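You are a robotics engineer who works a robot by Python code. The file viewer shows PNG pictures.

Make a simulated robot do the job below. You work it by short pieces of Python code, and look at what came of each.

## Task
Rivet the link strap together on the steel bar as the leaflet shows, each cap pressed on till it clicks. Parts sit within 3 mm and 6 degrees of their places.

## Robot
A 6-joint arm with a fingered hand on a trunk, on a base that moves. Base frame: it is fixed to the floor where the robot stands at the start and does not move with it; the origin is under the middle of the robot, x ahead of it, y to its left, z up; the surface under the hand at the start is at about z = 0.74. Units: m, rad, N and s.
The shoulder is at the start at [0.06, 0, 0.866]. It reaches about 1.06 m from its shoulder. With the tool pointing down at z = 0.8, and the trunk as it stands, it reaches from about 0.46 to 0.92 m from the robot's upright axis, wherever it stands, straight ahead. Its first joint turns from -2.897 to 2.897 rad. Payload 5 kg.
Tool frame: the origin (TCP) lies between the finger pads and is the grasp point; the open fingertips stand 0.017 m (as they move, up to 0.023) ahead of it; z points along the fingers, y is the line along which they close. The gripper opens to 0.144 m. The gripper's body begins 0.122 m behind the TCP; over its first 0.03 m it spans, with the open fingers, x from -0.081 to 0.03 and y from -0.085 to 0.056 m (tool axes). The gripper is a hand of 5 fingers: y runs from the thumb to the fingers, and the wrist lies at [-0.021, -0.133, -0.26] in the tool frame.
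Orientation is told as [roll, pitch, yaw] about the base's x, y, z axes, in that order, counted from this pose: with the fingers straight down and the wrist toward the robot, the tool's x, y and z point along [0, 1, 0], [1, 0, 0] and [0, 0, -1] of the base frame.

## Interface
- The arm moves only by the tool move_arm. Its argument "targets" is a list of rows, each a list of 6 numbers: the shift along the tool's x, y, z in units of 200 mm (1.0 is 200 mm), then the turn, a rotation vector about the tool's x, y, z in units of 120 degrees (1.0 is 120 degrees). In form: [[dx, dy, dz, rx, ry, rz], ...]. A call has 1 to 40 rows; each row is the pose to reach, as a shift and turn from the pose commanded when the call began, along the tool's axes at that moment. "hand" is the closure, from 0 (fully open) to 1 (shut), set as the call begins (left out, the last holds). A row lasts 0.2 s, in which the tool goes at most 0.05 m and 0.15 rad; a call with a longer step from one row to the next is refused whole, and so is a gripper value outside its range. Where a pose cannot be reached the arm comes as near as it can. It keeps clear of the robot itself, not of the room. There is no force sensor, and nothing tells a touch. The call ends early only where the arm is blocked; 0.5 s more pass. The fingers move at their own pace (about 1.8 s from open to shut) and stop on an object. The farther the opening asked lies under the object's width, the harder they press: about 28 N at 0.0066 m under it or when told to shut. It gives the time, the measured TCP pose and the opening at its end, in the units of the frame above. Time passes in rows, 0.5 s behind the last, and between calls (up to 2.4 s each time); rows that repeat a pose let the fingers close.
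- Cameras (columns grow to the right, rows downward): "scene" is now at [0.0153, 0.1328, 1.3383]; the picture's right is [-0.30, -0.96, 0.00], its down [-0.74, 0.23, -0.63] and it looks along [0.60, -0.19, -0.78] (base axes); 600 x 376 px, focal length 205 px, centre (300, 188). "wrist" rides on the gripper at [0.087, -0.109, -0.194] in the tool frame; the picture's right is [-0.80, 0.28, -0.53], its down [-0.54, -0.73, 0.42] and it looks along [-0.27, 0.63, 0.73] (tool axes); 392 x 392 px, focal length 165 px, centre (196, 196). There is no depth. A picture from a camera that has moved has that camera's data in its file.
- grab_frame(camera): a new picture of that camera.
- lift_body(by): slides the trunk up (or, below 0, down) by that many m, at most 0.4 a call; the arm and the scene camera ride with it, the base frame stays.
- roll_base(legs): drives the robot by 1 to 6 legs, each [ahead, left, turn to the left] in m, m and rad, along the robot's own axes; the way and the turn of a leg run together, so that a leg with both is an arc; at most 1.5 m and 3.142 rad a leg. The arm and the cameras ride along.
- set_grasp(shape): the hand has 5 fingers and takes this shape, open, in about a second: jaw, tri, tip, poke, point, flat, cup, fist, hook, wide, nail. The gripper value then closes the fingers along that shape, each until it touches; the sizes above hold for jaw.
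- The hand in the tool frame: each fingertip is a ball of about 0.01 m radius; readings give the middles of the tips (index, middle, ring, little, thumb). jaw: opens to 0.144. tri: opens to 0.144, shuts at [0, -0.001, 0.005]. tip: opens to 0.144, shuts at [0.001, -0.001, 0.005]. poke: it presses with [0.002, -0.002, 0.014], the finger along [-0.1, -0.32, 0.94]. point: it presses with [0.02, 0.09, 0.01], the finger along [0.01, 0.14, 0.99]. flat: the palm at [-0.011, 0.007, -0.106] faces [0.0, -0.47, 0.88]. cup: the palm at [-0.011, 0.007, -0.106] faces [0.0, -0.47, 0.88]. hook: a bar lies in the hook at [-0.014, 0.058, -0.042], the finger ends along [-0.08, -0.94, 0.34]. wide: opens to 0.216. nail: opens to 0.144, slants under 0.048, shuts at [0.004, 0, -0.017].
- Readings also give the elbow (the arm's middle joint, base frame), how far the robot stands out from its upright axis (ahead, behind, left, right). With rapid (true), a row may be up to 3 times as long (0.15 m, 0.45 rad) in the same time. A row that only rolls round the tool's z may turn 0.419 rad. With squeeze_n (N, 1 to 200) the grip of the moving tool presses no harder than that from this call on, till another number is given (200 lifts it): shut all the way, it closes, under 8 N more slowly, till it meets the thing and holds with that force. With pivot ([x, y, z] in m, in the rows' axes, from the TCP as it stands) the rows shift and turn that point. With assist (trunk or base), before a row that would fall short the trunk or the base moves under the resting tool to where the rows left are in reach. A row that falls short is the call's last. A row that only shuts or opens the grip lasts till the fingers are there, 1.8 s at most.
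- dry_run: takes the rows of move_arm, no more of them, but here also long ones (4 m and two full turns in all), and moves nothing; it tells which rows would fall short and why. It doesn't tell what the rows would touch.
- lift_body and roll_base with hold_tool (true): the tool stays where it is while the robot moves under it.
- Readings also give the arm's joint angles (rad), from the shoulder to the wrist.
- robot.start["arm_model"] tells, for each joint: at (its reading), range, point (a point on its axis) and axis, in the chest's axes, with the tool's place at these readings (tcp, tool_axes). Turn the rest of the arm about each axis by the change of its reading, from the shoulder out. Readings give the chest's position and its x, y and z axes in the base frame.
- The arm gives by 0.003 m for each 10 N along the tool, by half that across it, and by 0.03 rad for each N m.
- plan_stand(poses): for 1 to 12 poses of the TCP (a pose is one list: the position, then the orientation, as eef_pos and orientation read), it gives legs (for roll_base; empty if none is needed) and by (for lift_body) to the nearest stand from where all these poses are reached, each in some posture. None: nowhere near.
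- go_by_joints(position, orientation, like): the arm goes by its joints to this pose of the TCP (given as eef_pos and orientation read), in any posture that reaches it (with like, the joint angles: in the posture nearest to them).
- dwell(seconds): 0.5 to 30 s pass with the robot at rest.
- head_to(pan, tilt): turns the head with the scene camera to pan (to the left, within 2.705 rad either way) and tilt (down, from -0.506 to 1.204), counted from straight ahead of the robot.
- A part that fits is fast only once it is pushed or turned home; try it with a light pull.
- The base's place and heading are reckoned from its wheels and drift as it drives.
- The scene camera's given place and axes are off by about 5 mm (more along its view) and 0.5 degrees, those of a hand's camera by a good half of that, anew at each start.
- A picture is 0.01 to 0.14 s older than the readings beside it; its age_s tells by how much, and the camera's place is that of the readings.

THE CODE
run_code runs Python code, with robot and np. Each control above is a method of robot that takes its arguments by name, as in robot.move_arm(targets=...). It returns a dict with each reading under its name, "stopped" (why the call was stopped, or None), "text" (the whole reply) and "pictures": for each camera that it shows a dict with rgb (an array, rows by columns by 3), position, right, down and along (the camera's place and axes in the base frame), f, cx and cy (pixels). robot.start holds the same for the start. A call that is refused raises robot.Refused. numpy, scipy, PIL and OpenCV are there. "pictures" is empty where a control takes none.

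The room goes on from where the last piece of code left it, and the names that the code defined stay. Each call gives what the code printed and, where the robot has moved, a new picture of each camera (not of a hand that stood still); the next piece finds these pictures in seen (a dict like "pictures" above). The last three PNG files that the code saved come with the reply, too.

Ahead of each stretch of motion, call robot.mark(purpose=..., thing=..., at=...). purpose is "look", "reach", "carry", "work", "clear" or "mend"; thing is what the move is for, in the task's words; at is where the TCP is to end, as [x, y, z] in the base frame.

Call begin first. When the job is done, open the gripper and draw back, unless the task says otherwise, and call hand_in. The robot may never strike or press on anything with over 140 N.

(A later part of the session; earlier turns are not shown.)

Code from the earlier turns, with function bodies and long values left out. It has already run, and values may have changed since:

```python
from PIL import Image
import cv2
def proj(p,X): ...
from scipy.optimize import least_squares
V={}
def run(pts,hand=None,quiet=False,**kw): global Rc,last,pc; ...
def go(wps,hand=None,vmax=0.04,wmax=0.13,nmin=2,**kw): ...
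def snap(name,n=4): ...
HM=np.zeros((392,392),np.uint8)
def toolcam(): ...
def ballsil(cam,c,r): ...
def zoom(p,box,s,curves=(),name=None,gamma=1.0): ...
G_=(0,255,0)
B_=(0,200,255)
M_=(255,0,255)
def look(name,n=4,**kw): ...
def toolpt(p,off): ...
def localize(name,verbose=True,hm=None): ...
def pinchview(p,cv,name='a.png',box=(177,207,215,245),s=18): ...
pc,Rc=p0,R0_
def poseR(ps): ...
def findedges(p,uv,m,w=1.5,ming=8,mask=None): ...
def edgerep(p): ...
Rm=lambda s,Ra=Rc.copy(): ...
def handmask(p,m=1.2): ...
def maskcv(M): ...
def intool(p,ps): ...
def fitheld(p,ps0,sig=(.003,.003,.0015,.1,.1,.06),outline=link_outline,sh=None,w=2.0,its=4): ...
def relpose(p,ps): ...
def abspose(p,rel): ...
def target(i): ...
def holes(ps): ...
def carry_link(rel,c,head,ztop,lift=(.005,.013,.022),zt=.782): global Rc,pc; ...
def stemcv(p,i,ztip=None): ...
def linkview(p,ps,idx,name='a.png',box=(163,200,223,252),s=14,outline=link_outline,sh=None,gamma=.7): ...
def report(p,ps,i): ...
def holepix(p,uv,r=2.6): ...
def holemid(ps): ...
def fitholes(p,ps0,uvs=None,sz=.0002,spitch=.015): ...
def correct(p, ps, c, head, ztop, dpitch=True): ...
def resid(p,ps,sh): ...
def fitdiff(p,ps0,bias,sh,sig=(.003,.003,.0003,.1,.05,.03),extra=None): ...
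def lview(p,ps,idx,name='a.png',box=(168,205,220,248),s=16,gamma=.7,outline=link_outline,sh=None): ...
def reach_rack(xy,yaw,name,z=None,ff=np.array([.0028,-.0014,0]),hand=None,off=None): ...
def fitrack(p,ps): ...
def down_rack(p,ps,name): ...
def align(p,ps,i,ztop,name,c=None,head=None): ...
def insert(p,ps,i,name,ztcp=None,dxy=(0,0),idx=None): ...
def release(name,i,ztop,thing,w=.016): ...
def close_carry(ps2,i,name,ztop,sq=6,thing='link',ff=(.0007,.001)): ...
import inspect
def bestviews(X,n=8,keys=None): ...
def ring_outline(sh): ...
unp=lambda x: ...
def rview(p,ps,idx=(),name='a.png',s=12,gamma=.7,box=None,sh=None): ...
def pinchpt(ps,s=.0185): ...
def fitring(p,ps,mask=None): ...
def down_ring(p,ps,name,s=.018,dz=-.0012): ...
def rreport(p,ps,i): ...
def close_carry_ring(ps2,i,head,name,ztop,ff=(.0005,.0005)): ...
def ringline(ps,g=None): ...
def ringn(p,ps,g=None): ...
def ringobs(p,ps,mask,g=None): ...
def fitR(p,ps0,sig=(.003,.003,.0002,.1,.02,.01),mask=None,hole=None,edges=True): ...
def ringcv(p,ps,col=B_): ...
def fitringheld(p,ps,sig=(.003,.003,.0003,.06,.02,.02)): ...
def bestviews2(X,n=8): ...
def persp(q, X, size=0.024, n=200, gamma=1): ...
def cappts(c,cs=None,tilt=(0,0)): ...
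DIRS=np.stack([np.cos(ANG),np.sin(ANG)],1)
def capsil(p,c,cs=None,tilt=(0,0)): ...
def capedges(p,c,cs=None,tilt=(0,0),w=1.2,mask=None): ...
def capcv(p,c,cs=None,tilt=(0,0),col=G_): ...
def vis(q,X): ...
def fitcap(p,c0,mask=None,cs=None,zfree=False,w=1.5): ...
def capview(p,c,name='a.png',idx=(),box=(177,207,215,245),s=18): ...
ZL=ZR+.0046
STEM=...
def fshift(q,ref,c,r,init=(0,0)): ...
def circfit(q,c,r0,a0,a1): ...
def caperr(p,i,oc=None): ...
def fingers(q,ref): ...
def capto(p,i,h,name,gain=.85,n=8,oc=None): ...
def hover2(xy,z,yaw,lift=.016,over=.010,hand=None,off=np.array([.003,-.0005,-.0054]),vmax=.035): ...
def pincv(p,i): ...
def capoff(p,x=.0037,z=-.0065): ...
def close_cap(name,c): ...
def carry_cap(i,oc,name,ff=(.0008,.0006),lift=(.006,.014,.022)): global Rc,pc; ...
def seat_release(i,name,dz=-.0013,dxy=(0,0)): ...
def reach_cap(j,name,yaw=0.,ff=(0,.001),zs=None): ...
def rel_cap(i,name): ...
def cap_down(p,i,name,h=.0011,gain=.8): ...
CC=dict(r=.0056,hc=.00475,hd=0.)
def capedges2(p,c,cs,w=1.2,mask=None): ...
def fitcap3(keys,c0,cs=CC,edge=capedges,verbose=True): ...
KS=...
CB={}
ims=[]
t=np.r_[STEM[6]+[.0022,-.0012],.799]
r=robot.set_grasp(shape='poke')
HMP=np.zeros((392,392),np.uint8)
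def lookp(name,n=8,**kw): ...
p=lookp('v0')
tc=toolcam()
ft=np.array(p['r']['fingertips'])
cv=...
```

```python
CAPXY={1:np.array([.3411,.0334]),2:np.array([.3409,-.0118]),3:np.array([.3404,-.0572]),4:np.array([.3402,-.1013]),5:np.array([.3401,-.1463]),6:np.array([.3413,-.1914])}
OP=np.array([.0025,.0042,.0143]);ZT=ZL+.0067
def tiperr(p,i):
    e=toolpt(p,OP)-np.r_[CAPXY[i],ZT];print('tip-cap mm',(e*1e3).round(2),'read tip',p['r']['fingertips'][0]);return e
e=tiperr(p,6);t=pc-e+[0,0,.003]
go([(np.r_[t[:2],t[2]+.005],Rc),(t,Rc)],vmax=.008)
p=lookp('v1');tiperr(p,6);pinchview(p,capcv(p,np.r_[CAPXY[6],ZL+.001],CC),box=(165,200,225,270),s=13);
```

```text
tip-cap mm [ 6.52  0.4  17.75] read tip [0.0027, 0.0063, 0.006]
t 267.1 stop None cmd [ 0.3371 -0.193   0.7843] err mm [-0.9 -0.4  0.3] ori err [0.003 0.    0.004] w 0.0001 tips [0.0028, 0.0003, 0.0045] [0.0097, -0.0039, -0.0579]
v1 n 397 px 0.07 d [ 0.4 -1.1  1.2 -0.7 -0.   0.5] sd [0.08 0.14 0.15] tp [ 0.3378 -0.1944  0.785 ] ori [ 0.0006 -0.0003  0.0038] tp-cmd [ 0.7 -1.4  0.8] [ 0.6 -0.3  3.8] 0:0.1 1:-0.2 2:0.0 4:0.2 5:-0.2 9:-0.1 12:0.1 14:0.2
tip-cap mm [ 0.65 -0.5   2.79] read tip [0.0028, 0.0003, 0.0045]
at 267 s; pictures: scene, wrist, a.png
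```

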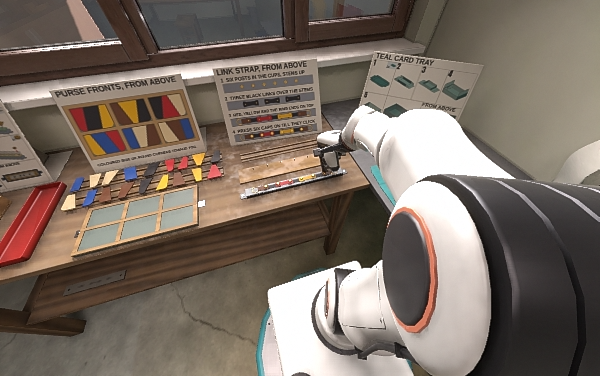

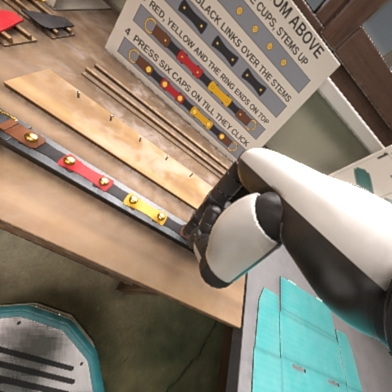

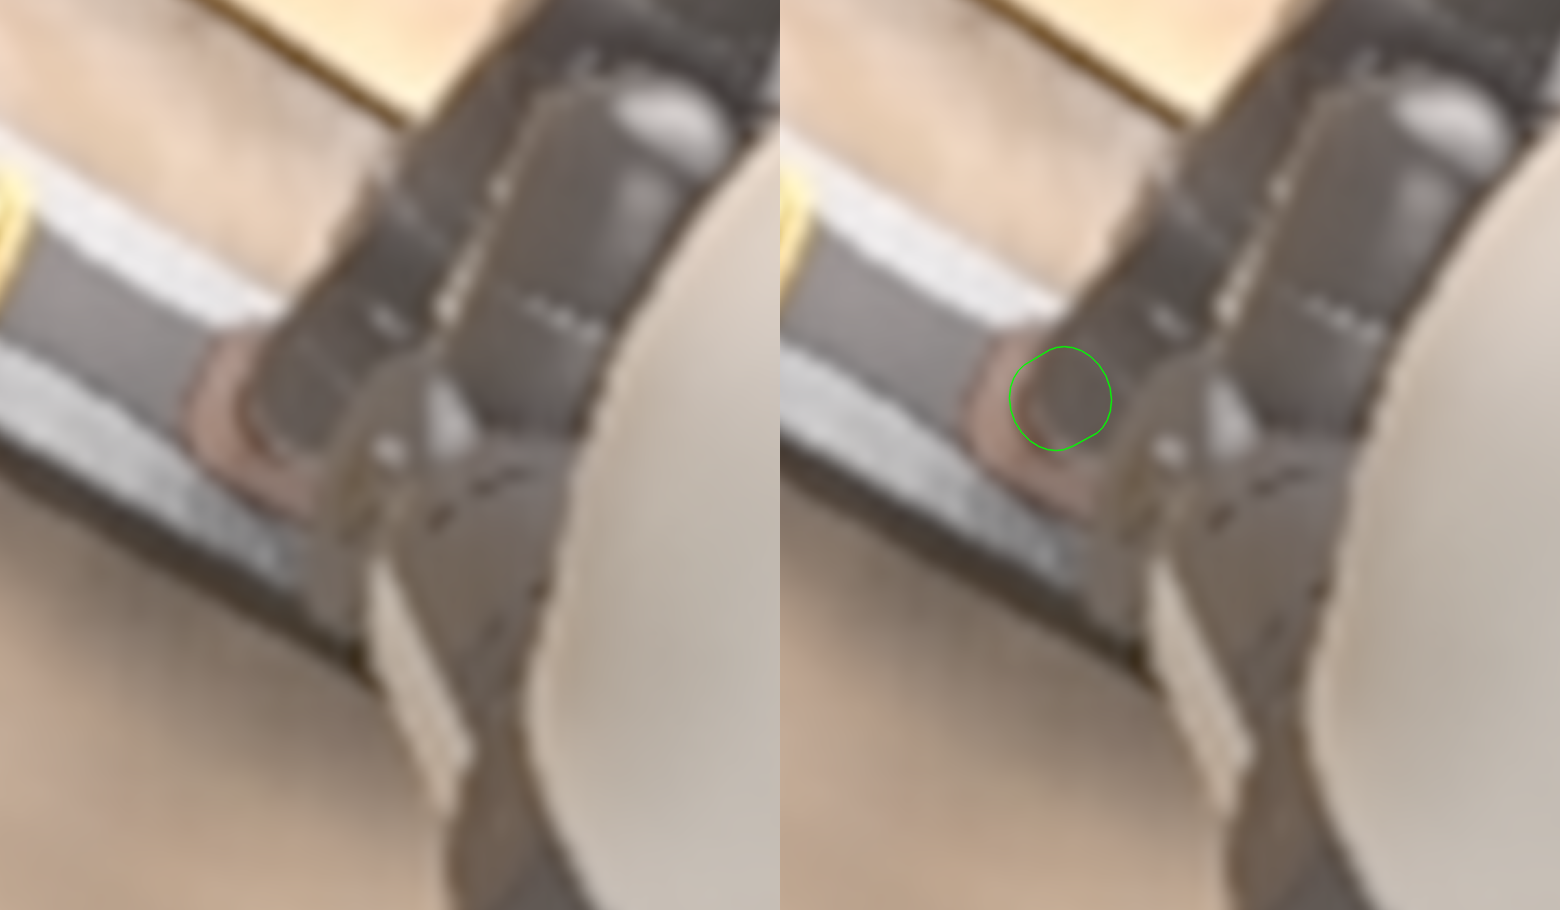

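```python
p=lookp('v1b',n=10,verbose=False)
ft=np.array(p['r']['fingertips']);cv=[(ballsil(tc,ft[0],.0085),G_),(proj(tc,np.array([[.002,-.002,.014]])),M_)]
im1=pinchview(p,cv,None,box=(175,208,205,240),s=24)
q=V['u8'];im2=pinchview(q,[(ballsil(tc,q['r']['fingertips'][0],.0085),G_)],None,box=(187,194,217,226),s=24)
Image.fromarray(np.vstack([im1,im2])).save('a.png')
```

```text
at 267 s; pictures: a.png
```

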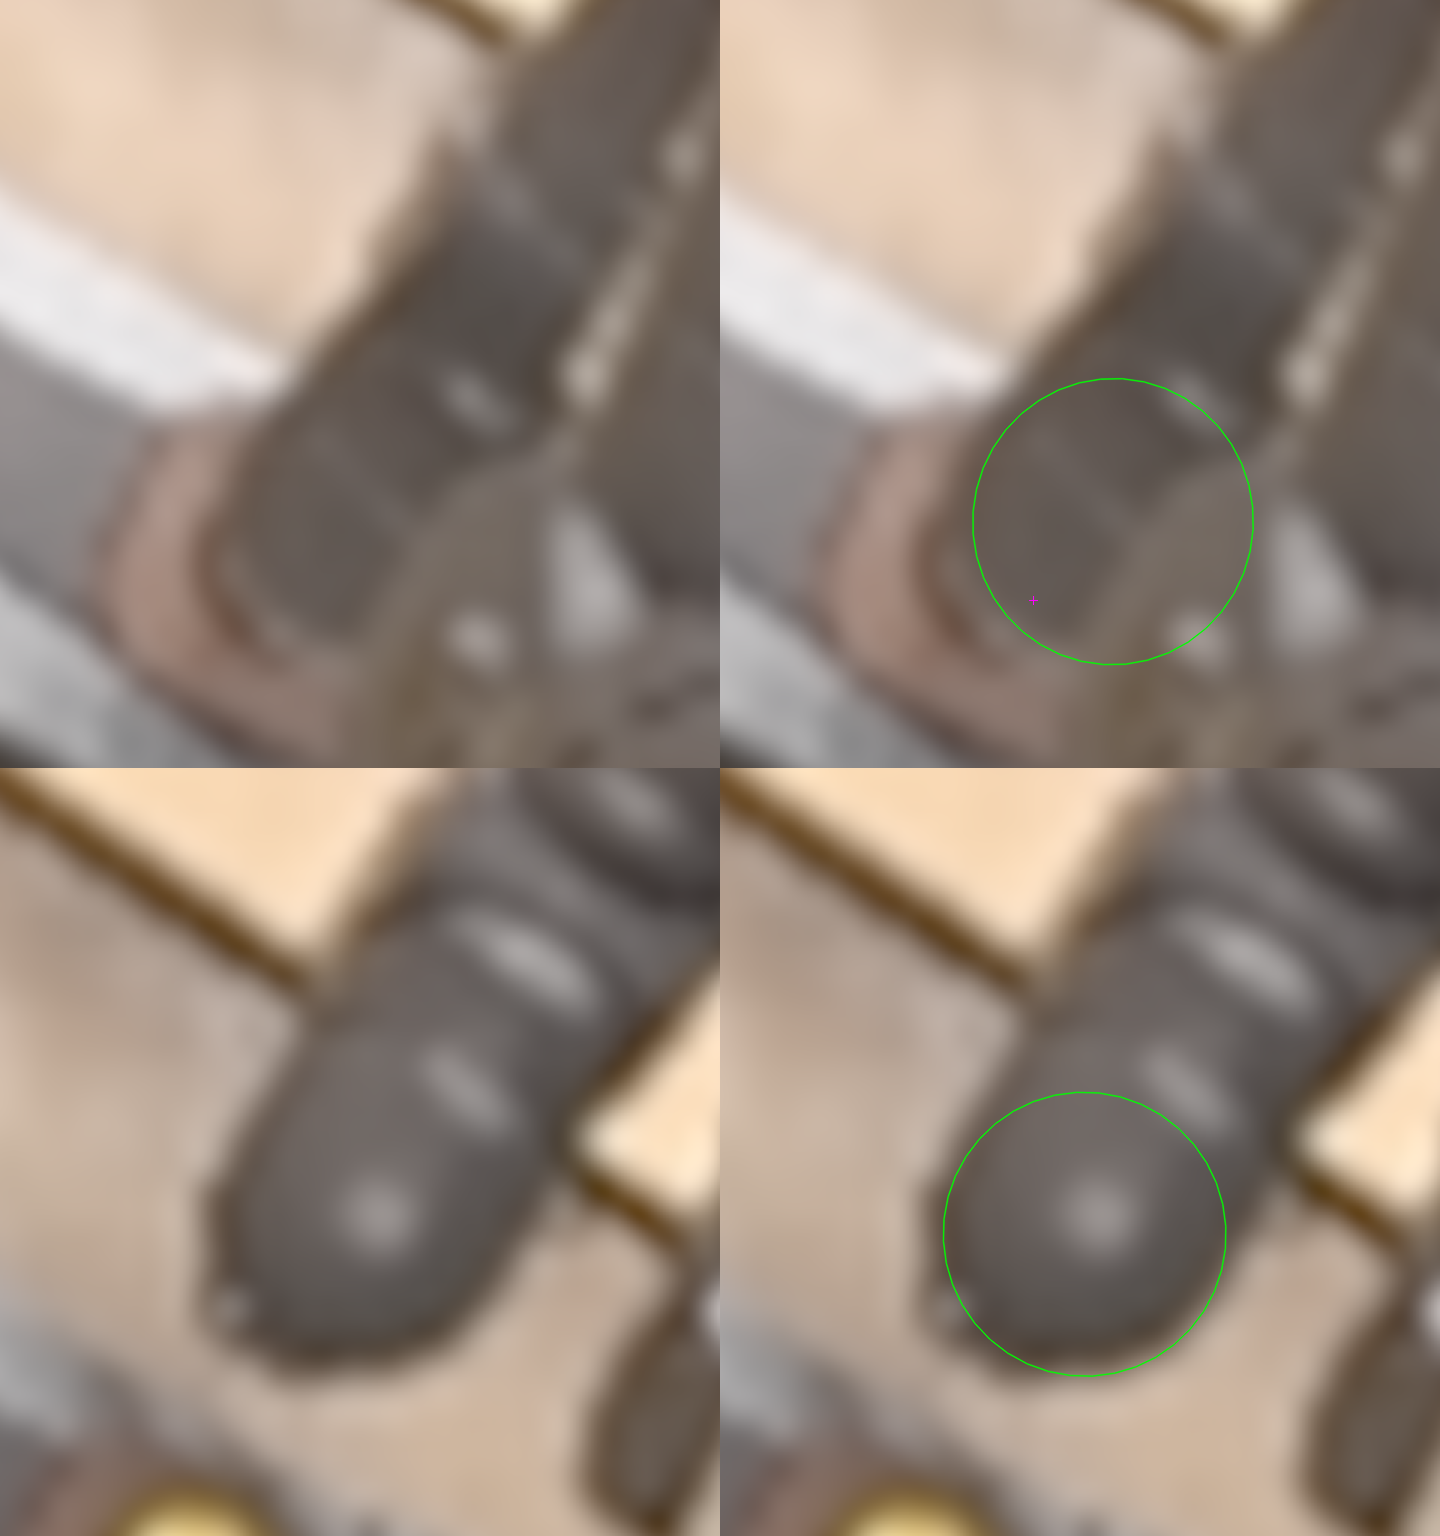

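```python
OP=np.array([.0026,-.0012,.0143]);e=tiperr(p,6)
t=pc-e*[1,.6,0]+[0,0,-.0005]
run([((pc+t)/2,Rc),(t,Rc)]);p=lookp('v2');tiperr(p,6);pinchview(p,capcv(p,np.r_[CAPXY[6],ZL+.001],CC),box=(175,208,205,240),s=24);
```

```text
tip-cap mm [-4.77 -0.42  2.81] read tip [0.0028, 0.0003, 0.0045]
t 267.8 stop None cmd [ 0.3419 -0.1928  0.7838] err mm [-0.1  0.6 -0.8] ori err [0.003 0.002 0.004] w 0.0001 tips [0.0028, 0.0003, 0.0045] [0.0097, -0.0039, -0.0579]
v2 n 383 px 0.07 d [-0.5 -0.6 -0.1  1.3  0.5 -1.2] sd [0.08 0.14 0.15] tp [ 0.3425 -0.1938  0.7831] ori [0.0008 0.0009 0.0035] tp-cmd [ 0.6 -1.1 -0.7] [0.8 0.9 3.5] 0:0.0 1:-0.2 2:0.0 4:0.1 5:-0.2 9:0.3 12:0.1 14:0.1
tip-cap mm [-0.03  0.2   0.84] read tip [0.0028, 0.0003, 0.0045]
at 268 s; pictures: scene, wrist, a.png
```

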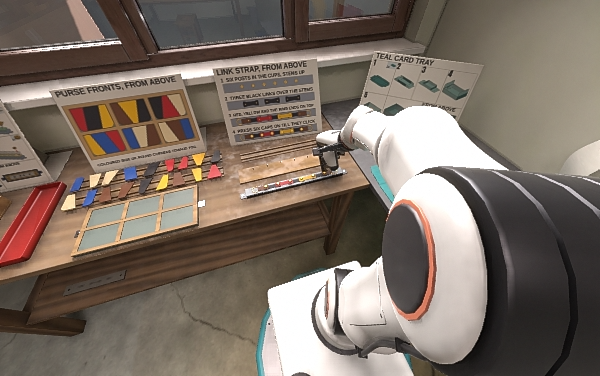

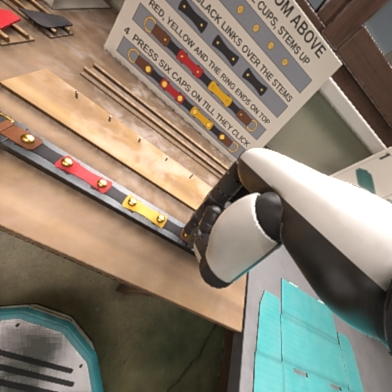

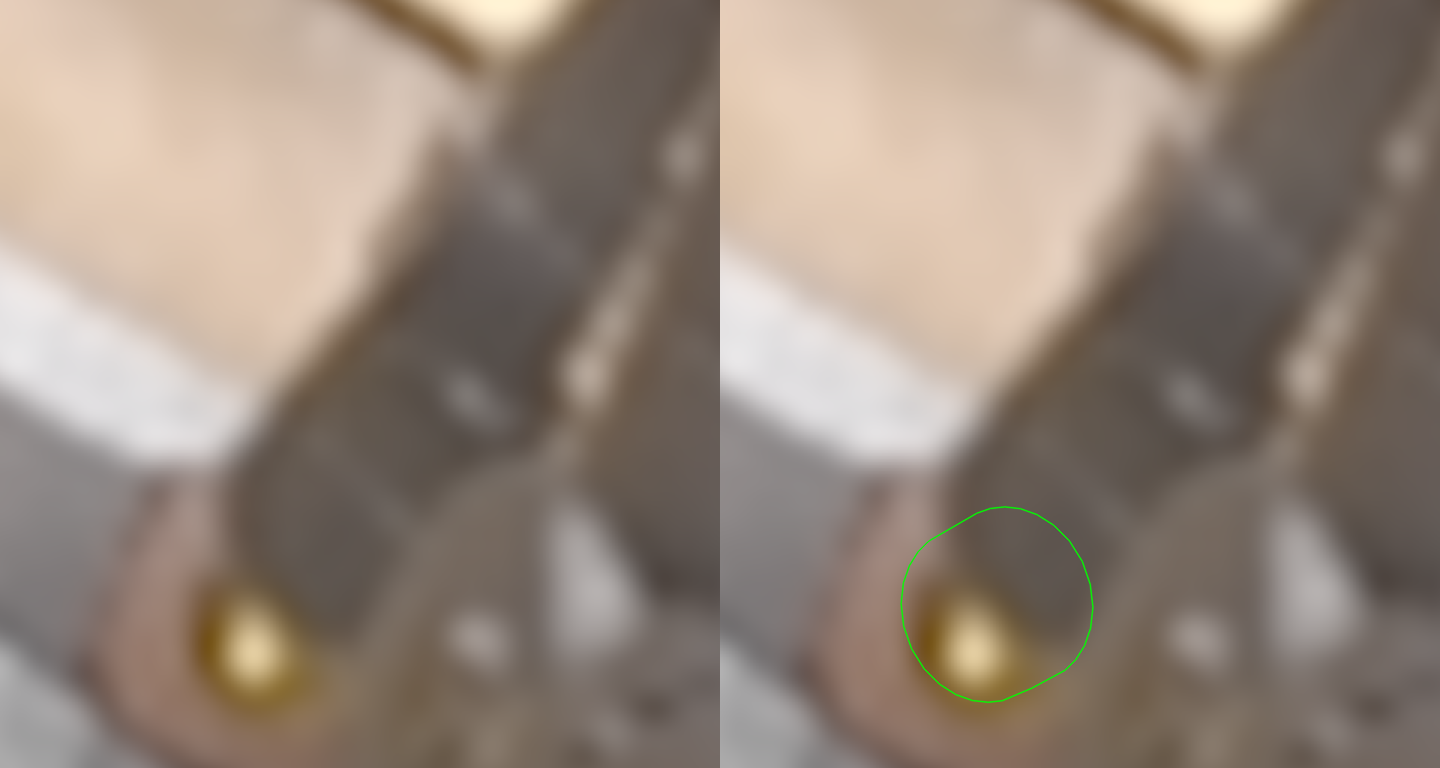

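```python
robot.mark(purpose='work',thing='cap',at=[float(pc[0]),float(pc[1]),0.780])
def pview(ks,i,name='a.png',s=20):
    ims=[]
    for k in ks:
        q=V[k];u=proj(q,np.r_[CAPXY[i],ZL+.001]);box=np.r_[u-[9,12],u+[9,8]];xs=box[0]+(np.arange(18*s)+.5)/s;ys=box[1]+(np.arange(20*s)+.5)/s
        U,Vv=np.meshgrid(xs,ys);im=cv2.remap(q['f32'],(U-.5).astype(np.float32),(Vv-.5).astype(np.float32),cv2.INTER_LANCZOS4);im=(255*(np.clip(im,0,255)/255)**.6).astype(np.uint8).copy()
        im2=im.copy();c=(capsil(q,np.r_[CAPXY[i],ZL+.001],CC)[0]-box[:2])*s
        cv2.polylines(im2,[np.round(c*16).astype(np.int32)],True,G_,1,cv2.LINE_AA,4);cv2.putText(im2,k,(3,14),0,.5,(255,255,255),1);ims.append(np.vstack([im,im2]))
    Image.fromarray(np.hstack(ims)).save(name)
def pinfo(p):
    print('   F~%.0f N'%(((p['tp']-p['pc'])[2])/.0003),'tip z (ball centre) mm over ZL %.2f'%((toolpt(p,p['r']['fingertips'][0])[2]-ZL)*1e3),'tcp z %.4f'%p['tp'][2])
pinfo(p)
run([(pc+[0,0,-.002],Rc),(pc+[0,0,-.004],Rc)]);p=lookp('v3');pinfo(p);tiperr(p,6)
run([(pc+[0,0,-.002],Rc),(pc+[0,0,-.004],Rc)]);p=lookp('v4');pinfo(p);tiperr(p,6)
pview(['v2','v3','v4'],6)
```

```text
F~-2 N tip z (ball centre) mm over ZL 17.34 tcp z 0.7831
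t 268.5 stop None cmd [ 0.3419 -0.1928  0.7798] err mm [-0.2 -0.4  1.3] ori err [0.001 0.    0.004] w 0.0001 tips [0.0028, 0.0003, 0.0045] [0.0097, -0.0039, -0.0579]
v3 n 387 px 0.07 d [ 0.1 -0.1 -0.6  0.8  0.4 -0.1] sd [0.08 0.14 0.15] tp [ 0.342  -0.1944  0.7803] ori [ 0.0002 -0.001   0.0038] tp-cmd [ 0.1 -1.6  0.6] [ 0.2 -1.   3.8] 0:0.0 1:-0.2 2:-0.0 4:0.2 5:-0.2 9:0.0 12:0.1 14:0.2
   F~2 N tip z (ball centre) mm over ZL 14.56 tcp z 0.7803
tip-cap mm [-0.49 -0.37 -1.94] read tip [0.0028, 0.0003, 0.0045]
t 269.6 stop None cmd [ 0.3419 -0.1928  0.7758] err mm [ 0.6 -0.6  3.3] ori err [ 0.001 -0.004  0.003] w 0.0001 tips [0.004, 0.0005, 0.0043] [0.0091, -0.0048, -0.0579]
v4 n 382 px 0.07 d [-0.5 -1.3  0.8  0.6  0.1 -0.2] sd [0.08 0.13 0.14] tp [ 0.343  -0.1944  0.7782] ori [ 0.0002 -0.003   0.0031] tp-cmd [ 1.2 -1.7  2.5] [ 0.2 -3.   3.1] 0:0.0 1:-0.1 2:-0.0 4:0.2 5:-0.1 9:-0.1 12:0.1 14:0.2
   F~8 N tip z (ball centre) mm over ZL 12.68 tcp z 0.7782
tip-cap mm [ 0.56 -0.43 -4.02] read tip [0.004, 0.0005, 0.0043]
at 270 s; pictures: scene, wrist, a.png
```

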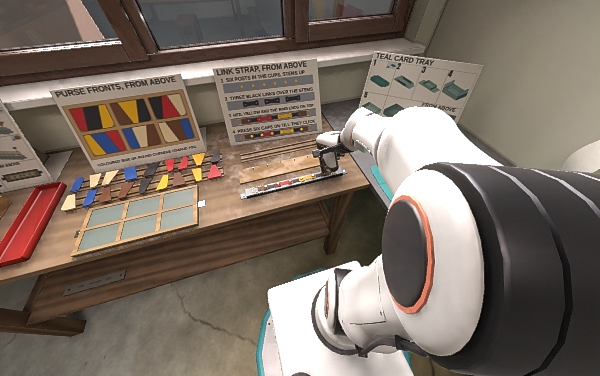

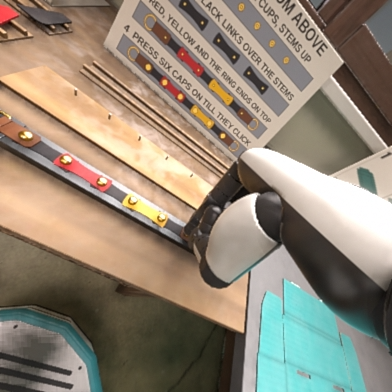

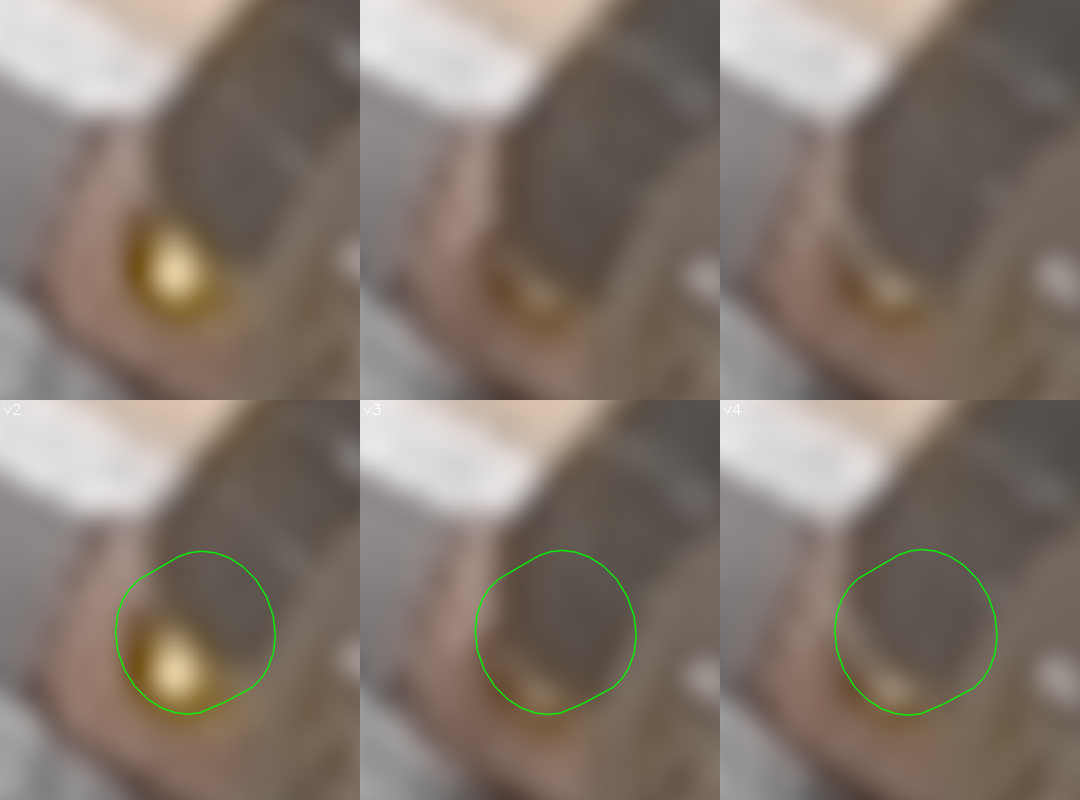

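```python
run([(pc+[0,0,-.002],Rc),(pc+[0,0,-.004],Rc)]);p=lookp('v5');pinfo(p);e=tiperr(p,6)
assert np.hypot(*e[:2])<.0025 and p['r']['fingertips'][0][2]>.002
run([(pc+[0,0,-.002],Rc),(pc+[0,0,-.004],Rc)]);p=lookp('v6');pinfo(p);tiperr(p,6)
pview(['v3','v4','v5','v6'],6)
```

```text
t 270.3 stop None cmd [ 0.3419 -0.1928  0.7718] err mm [ 0.1 -2.1  5.5] ori err [ 0.003 -0.006  0.003] w 0.0001 tips [0.004, 0.0005, 0.0043] [0.0085, -0.0037, -0.0582]
v5 n 387 px 0.07 d [-0.6 -0.8 -0.4 -0.2  1.2 -0.5] sd [0.08 0.13 0.14] tp [ 0.3438 -0.1943  0.7769] ori [ 0.0005 -0.0055  0.0029] tp-cmd [ 2.  -1.5  5.2] [ 0.5 -5.5  2.9] 0:0.0 1:-0.2 2:-0.0 4:0.1 5:-0.1 9:0.1 12:0.1 14:0.2
   F~17 N tip z (ball centre) mm over ZL 11.37 tcp z 0.7769
tip-cap mm [ 1.42 -0.25 -5.34] read tip [0.004, 0.0005, 0.0043]
t 271.1 stop None cmd [ 0.3419 -0.1928  0.7678] err mm [ 2.2 -1.2 10.3] ori err [ 0.001 -0.009  0.001] w 0.0001 tips [0.0027, -0.0012, 0.0033] [0.0087, -0.005, -0.0586]
v6 n 381 px 0.07 d [ 0.6 -0.8 -0.5  0.4 -0.4 -0.2] sd [0.08 0.14 0.14] tp [ 0.345  -0.1946  0.7764] ori [ 0.0001 -0.008   0.0025] tp-cmd [ 3.1 -1.9  8.6] [ 0.1 -8.   2.5] 0:0.1 1:-0.2 2:-0.0 4:0.2 5:-0.1 9:-0.1 12:0.1 14:0.2
   F~29 N tip z (ball centre) mm over ZL 11.80 tcp z 0.7764
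tip-cap mm [ 2.58 -0.65 -5.9 ] read tip [0.0027, -0.0012, 0.0033]
at 271 s; pictures: scene, wrist, a.png
```

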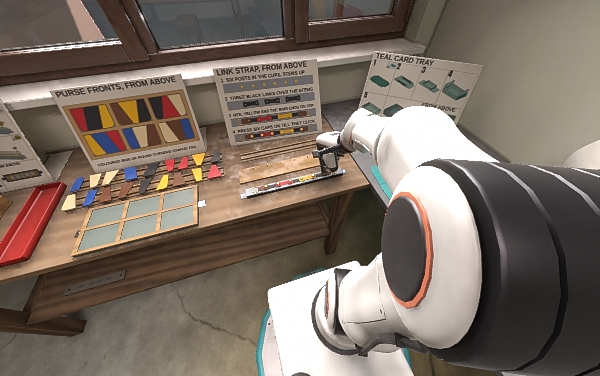

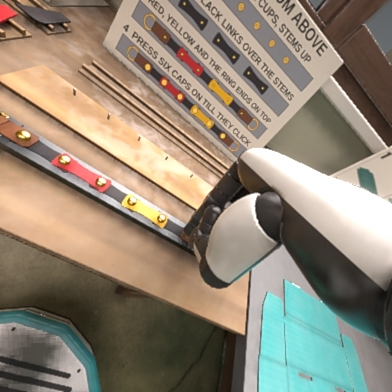

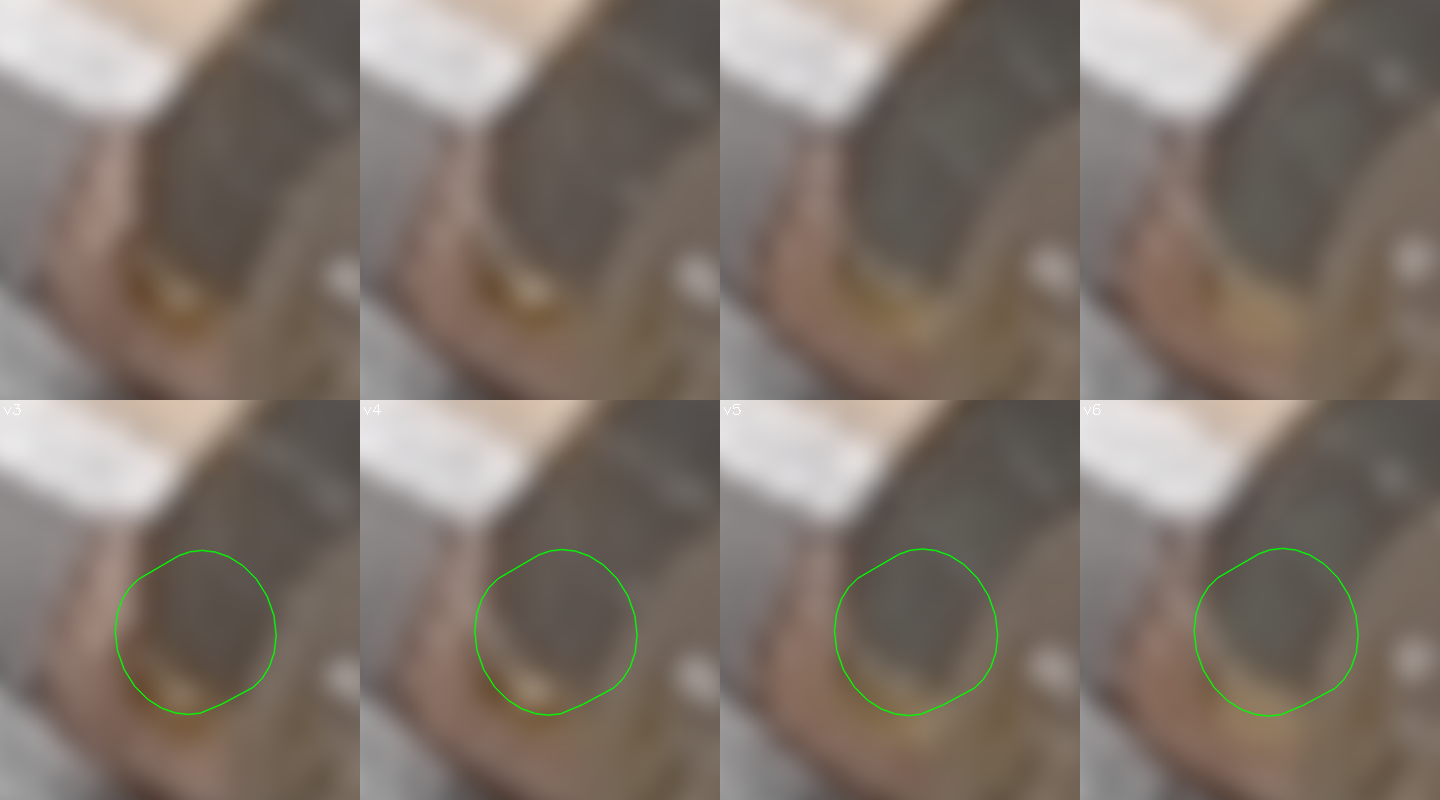

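```python
robot.mark(purpose='clear',thing='cap',at=[float(pc[0]),float(pc[1]),0.785])
t=np.r_[pc[:2],.7845]
run([(pc+[0,0,.006],Rc),(pc+[0,0,.013],Rc),(t,Rc)]);p=lookp('v7',n=12);pinfo(p);tiperr(p,6)
pview(['v2','v7'],6,s=30)
```

```text
t 272.2 stop None cmd [ 0.3419 -0.1928  0.7845] err mm [-1.1  0.1  0.1] ori err [ 0.002 -0.001  0.005] w 0.0001 tips [0.0032, 0.0032, 0.0051] [0.0093, -0.0046, -0.0585]
v7 n 395 px 0.07 d [ 1.  -1.2 -0.1 -0.8 -0.6  1.2] sd [0.08 0.14 0.15] tp [ 0.3421 -0.1935  0.7839] ori [ 0.0006 -0.0006  0.0029] tp-cmd [ 0.3 -0.7 -0.6] [ 0.6 -0.6  2.9] 0:0.0 1:-0.2 2:-0.0 4:0.2 5:-0.2 9:0.1 12:0.1 14:0.2
   F~-2 N tip z (ball centre) mm over ZL 17.53 tcp z 0.7839
tip-cap mm [-0.39  0.52  1.63] read tip [0.0032, 0.0032, 0.0051]
at 272 s; pictures: scene, wrist, a.png
```

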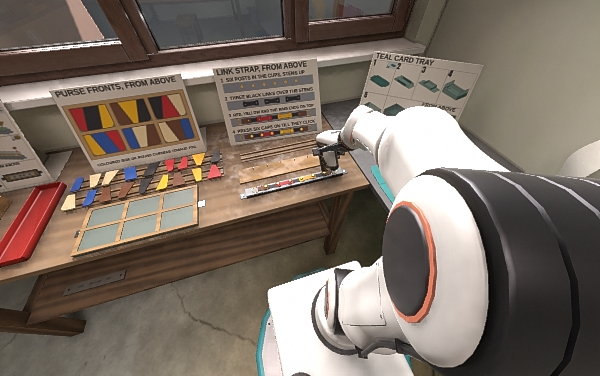

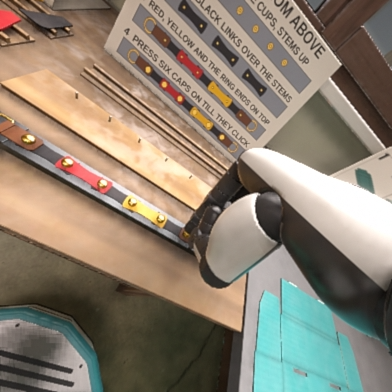

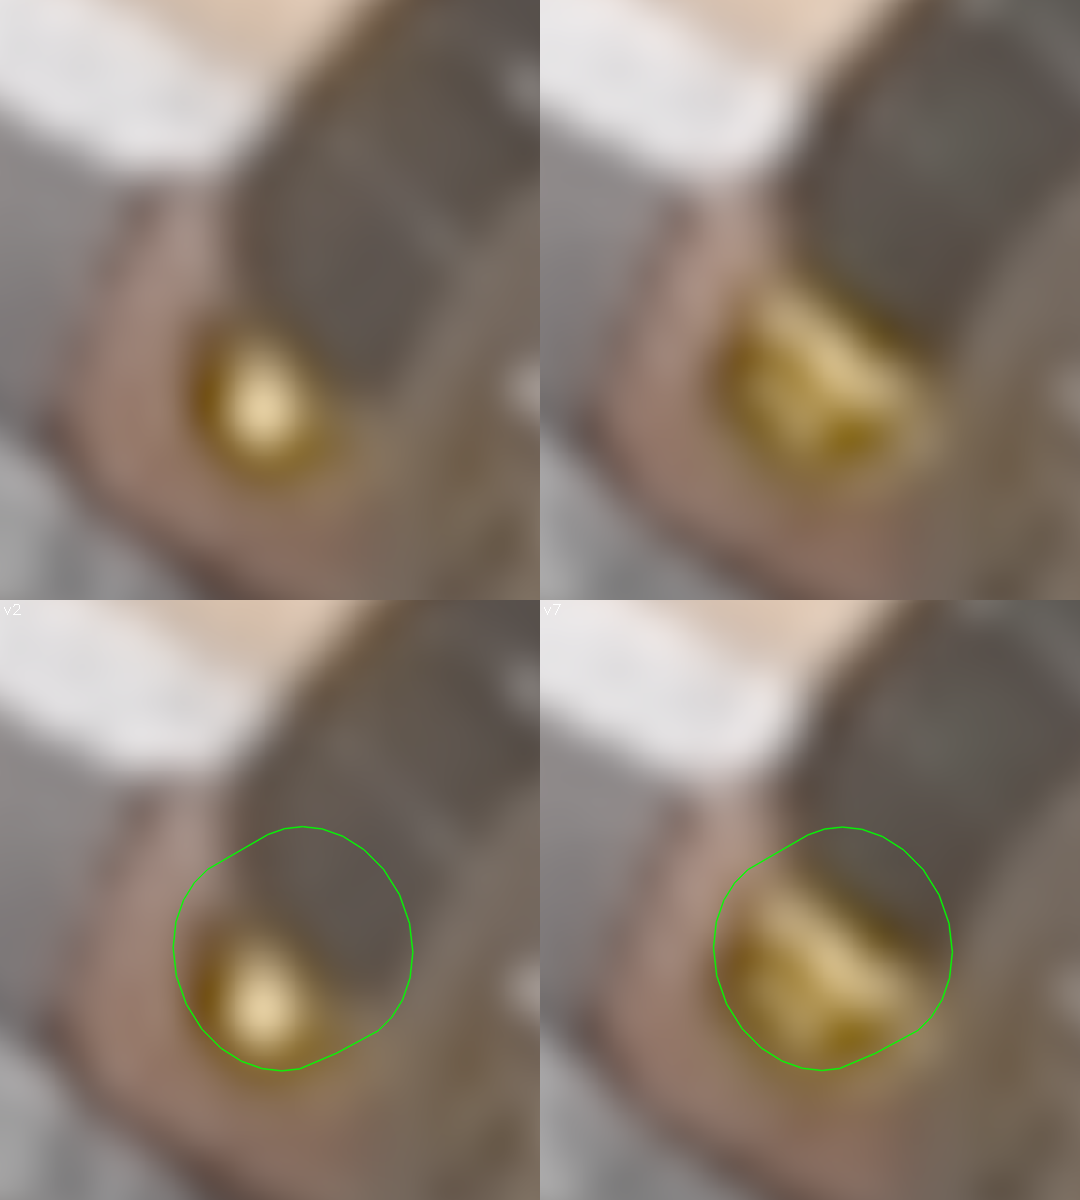

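```python
def setOP(p):
    global OP
    f=p['r']['fingertips'][0];OP=np.array([f[0]*.5+.0013,f[1]-.0015,.0143]);return OP
def over_cap(p,i,name,z=.7832,ff=(0,0)):
    setOP(p);e=toolpt(p,OP)[:2]-CAPXY[i];t=np.r_[pc[:2]-e+ff,z]
    robot.mark(purpose='reach',thing='cap',at=[float(t[0]),float(t[1]),0.78])
    a=pc.copy();run([(np.r_[a[:2]*.8+t[:2]*.2,.788],Rc),(np.r_[a[:2]*.35+t[:2]*.65,.7895],Rc),(np.r_[a[:2]*.03+t[:2]*.97,.7865],Rc),(t,Rc)])
    q=lookp(name,n=10);setOP(q);tiperr(q,i);pinfo(q);return q
p=over_cap(p,5,'x1');pview(['x1'],5,s=30)
```

```text
t 273.4 stop None cmd [ 0.3381 -0.1485  0.7832] err mm [ 0.1 -0.5  0.3] ori err [ 0.    -0.001  0.005] w 0.0001 tips [0.0028, 0.0009, 0.0045] [0.0093, -0.0046, -0.0585]
x1 n 417 px 0.07 d [0.6 0.1 0.2 2.  0.5 2.4] sd [0.06 0.12 0.14] tp [ 0.3391 -0.15    0.7828] ori [-0.0009  0.001   0.0047] tp-cmd [ 0.9 -1.5 -0.4] [-0.9  1.   4.7] 0:0.1 1:-0.1 2:0.2 4:0.3 5:-0.1 6:-0.2 8:-0.1 9:-0.0 12:0.1 14:0.2
tip-cap mm [-1.67 -1.02  0.53] read tip [0.0028, 0.0009, 0.0045]
   F~-1 N tip z (ball centre) mm over ZL 17.03 tcp z 0.7828
at 273 s; pictures: scene, wrist, a.png
```

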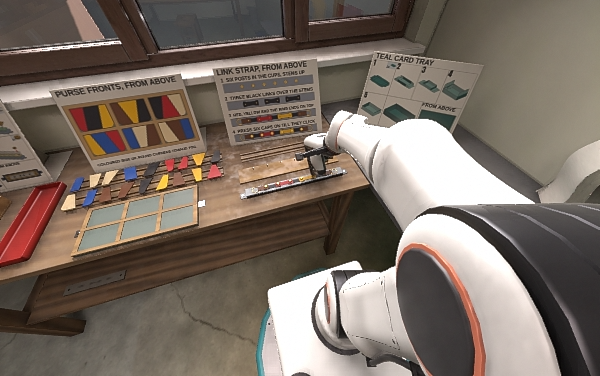

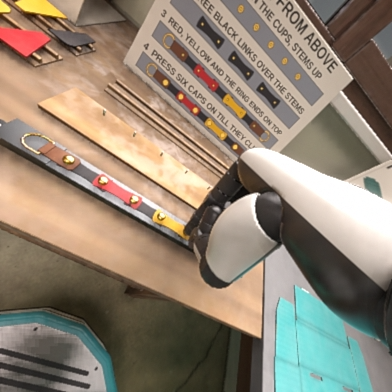

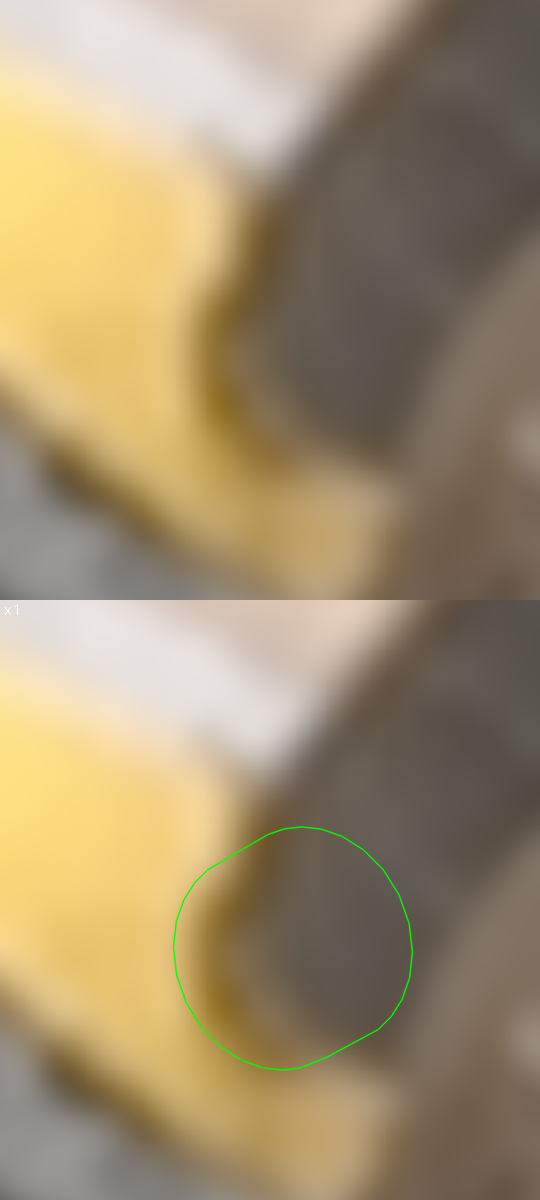

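```python
OP=np.array([.0026,-.001,.0143]);e=tiperr(p,5)
def setOP(p): return OP
robot.mark(purpose='work',thing='cap',at=[float(pc[0]),float(pc[1]),0.777])
t=np.r_[pc[:2]-e[:2]*.9,.7815];run([(t+[0,0,.001],Rc),(t,Rc)],quiet=True);p=lookp('x2',verbose=False);pinfo(p);e=tiperr(p,5)
assert np.hypot(*e[:2])<.0014
ks=['x2']
for j,z in enumerate([.7775,.7745,.7715,.7675,.7625]):
    run([(np.r_[pc[:2],z],Rc)],quiet=True);k='x%d'%(j+3);p=lookp(k,n=6,verbose=False);pinfo(p);e=tiperr(p,5);ks.append(k)
    f=p['r']['fingertips'][0];assert f[2]>.001 and abs(e[0]+f[1])<.0035 and abs(e[1])<.0025
pview(ks,5,s=15)
```

```text
tip-cap mm [-2.07 -1.12  0.53] read tip [0.0028, 0.0009, 0.0045]
   F~-0 N tip z (ball centre) mm over ZL 16.00 tcp z 0.7814
tip-cap mm [-0.67 -0.13 -0.8 ] read tip [0.0048, -0.0015, 0.0042]
   F~10 N tip z (ball centre) mm over ZL 15.07 tcp z 0.7805
tip-cap mm [ 0.2  -0.45 -1.73] read tip [0.0048, -0.0015, 0.0042]
   F~16 N tip z (ball centre) mm over ZL 14.44 tcp z 0.7792
tip-cap mm [ 1.06 -0.2  -3.05] read tip [0.0047, -0.0024, 0.0035]
   F~26 N tip z (ball centre) mm over ZL 14.60 tcp z 0.7794
tip-cap mm [ 1.78 -0.11 -2.89] read tip [0.0047, -0.0024, 0.0035]
   F~32 N tip z (ball centre) mm over ZL 12.39 tcp z 0.7772
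tip-cap mm [ 1.87 -0.23 -5.1 ] read tip [0.0047, -0.0024, 0.0035]
   F~47 N tip z (ball centre) mm over ZL 10.31 tcp z 0.7765
tip-cap mm [ 2.93 -0.13 -5.72] read tip [0.003, 0.0014, 0.005]
Traceback (most recent call last):
  File "code168", line 9, in <module>
    f=p['r']['fingertips'][0];assert f[2]>.001 and abs(e[0]+f[1])<.0035 and abs(e[1])<.0025
                                     ^^^^^^^^^^^^^^^^^^^^^^^^^^^^^^^^^^^^^^^^^^^^^^^^^^^^^^
AssertionError
at 279 s; pictures: scene, wrist
```

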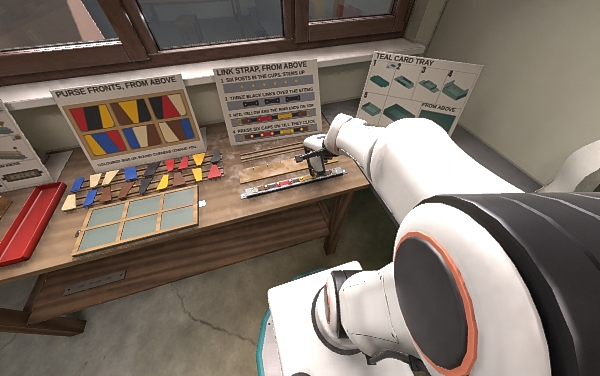

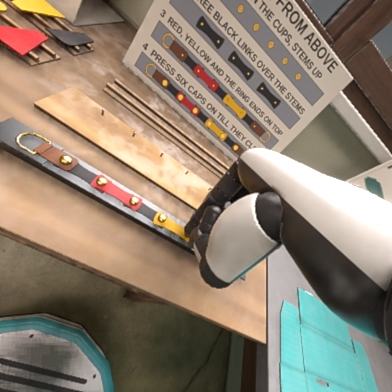

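```python
pview(['x1','x2','x3','x4','x5','x6','x7'],5,s=14)
ims=[zoom(V[k],(177,212,203,242),9,[],gamma=.6) for k in ['x1','x2','x3','x4','x5','x6','x7']]
ims2=[zoom(V[k],(177,212,203,242),9,[],gamma=.6) for k in ['v1b','v2','v3','v4','v5','v6','v7']]
Image.fromarray(np.vstack([np.hstack(ims),np.hstack(ims2)])).save('b.png')
for k in ['v2','v3','v4','v5','v6','v7','x1','x2','x3','x4','x5','x6','x7']:
    q=V[k];print(k,q['tp'],q['pc'][2].round(4),q['r']['eef_pos'],q['r']['fingertips'][0])
```

```text
v2 [ 0.3425 -0.1938  0.7831] 0.7838 [0.3418, -0.1922, 0.783] [0.0028, 0.0003, 0.0045]
v3 [ 0.342  -0.1944  0.7803] 0.7798 [0.3417, -0.1932, 0.7811] [0.0028, 0.0003, 0.0045]
v4 [ 0.343  -0.1944  0.7782] 0.7758 [0.3425, -0.1934, 0.7791] [0.004, 0.0005, 0.0043]
v5 [ 0.3438 -0.1943  0.7769] 0.7718 [0.342, -0.1949, 0.7773] [0.004, 0.0005, 0.0043]
v6 [ 0.345  -0.1946  0.7764] 0.7678 [0.3441, -0.194, 0.7781] [0.0027, -0.0012, 0.0033]
v7 [ 0.3421 -0.1935  0.7839] 0.7845 [0.3408, -0.1927, 0.7846] [0.0032, 0.0032, 0.0051]
x1 [ 0.3391 -0.15    0.7828] 0.7832 [0.3382, -0.149, 0.7835] [0.0028, 0.0009, 0.0045]
x2 [ 0.3404 -0.149   0.7814] 0.7815 [0.3408, -0.1481, 0.7819] [0.0048, -0.0015, 0.0042]
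x3 [ 0.3413 -0.1494  0.7805] 0.7775 [0.3408, -0.1491, 0.781] [0.0048, -0.0015, 0.0042]
x4 [ 0.3421 -0.1491  0.7792] 0.7745 [0.3415, -0.1485, 0.7804] [0.0047, -0.0024, 0.0035]
x5 [ 0.3428 -0.149   0.7794] 0.7715 [0.3411, -0.1481, 0.7804] [0.0047, -0.0024, 0.0035]
x6 [ 0.3428 -0.1491  0.7772] 0.7675 [0.3427, -0.1476, 0.7805] [0.0047, -0.0024, 0.0035]
x7 [ 0.3438 -0.149   0.7765] 0.7625 [0.343, -0.1473, 0.7767] [0.003, 0.0014, 0.005]
at 279 s; pictures: a.png, b.png
```

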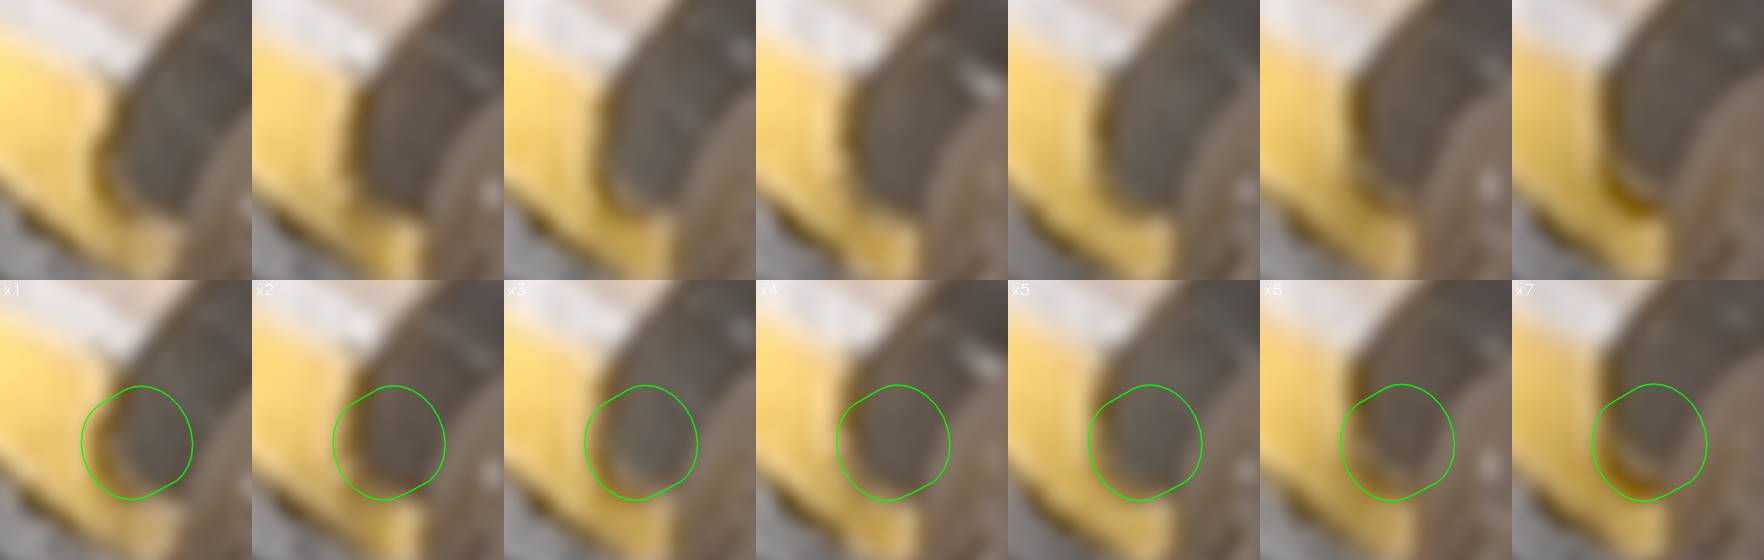

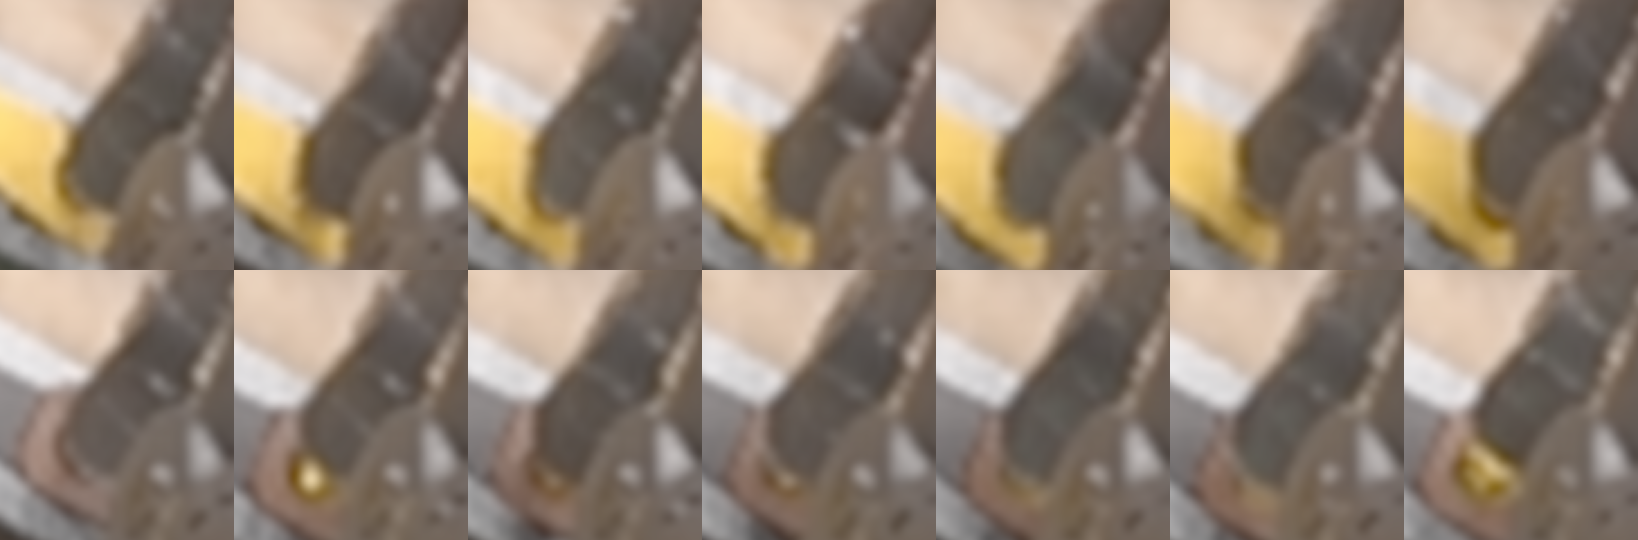

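```python
robot.mark(purpose='reach',thing='cap',at=[.3419,-.1928,.78])
a=pc.copy();t=np.array([.3421,-.1928,.7842])
run([(a+[0,0,.008],Rc),(a+[0,0,.017],Rc),(np.r_[a[:2],.787],Rc),(np.r_[a[:2]*.6+t[:2]*.4,.7895],Rc),(np.r_[a[:2]*.1+t[:2]*.9,.7875],Rc),(t,Rc)])
p=lookp('y1',n=12);tiperr(p,6);pinfo(p)
def cmpview(ks,idx,name='a.png',size=.026,n=260,g=.8):
    rows=[]
    for i in idx:
        r_=[]
        for k in ks:
            im=persp(V[k],np.r_[CAPXY[i],ZL+.003],size,n,g).copy()
            for y in range(0,n,20): im[y,::6]=(0,255,0)
            cv2.putText(im,'%s cap %d'%(k,i),(2,12),0,.45,(255,255,255),1);r_.append(im)
        rows.append(np.hstack(r_))
    Image.fromarray(np.vstack(rows)).save(name)
cmpview(['v1b','v2','v7','y1'],[5,4],n=400)
```

```text
t 280.5 stop None cmd [ 0.3421 -0.1928  0.7842] err mm [-1.   0.3  1.7] ori err [ 0.006 -0.001  0.006] w 0.0001 tips [0.0033, 0.0, 0.0039] [0.0094, -0.0043, -0.0574]
y1 n 391 px 0.07 d [ 0.4 -0.4  0.4 -0.3  0.4 -0.3] sd [0.08 0.14 0.15] tp [ 0.343  -0.1937  0.7851] ori [ 0.0042 -0.0004  0.0044] tp-cmd [ 0.9 -0.9  0.9] [ 4.2 -0.4  4.4] 0:-0.0 1:-0.2 2:-0.1 4:0.1 5:-0.2 9:0.3 12:0.0 14:0.1
tip-cap mm [0.67 0.35 2.9 ] read tip [0.0033, 0.0, 0.0039]
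   F~3 N tip z (ball centre) mm over ZL 20.00 tcp z 0.7851
at 281 s; pictures: scene, wrist, a.png
```

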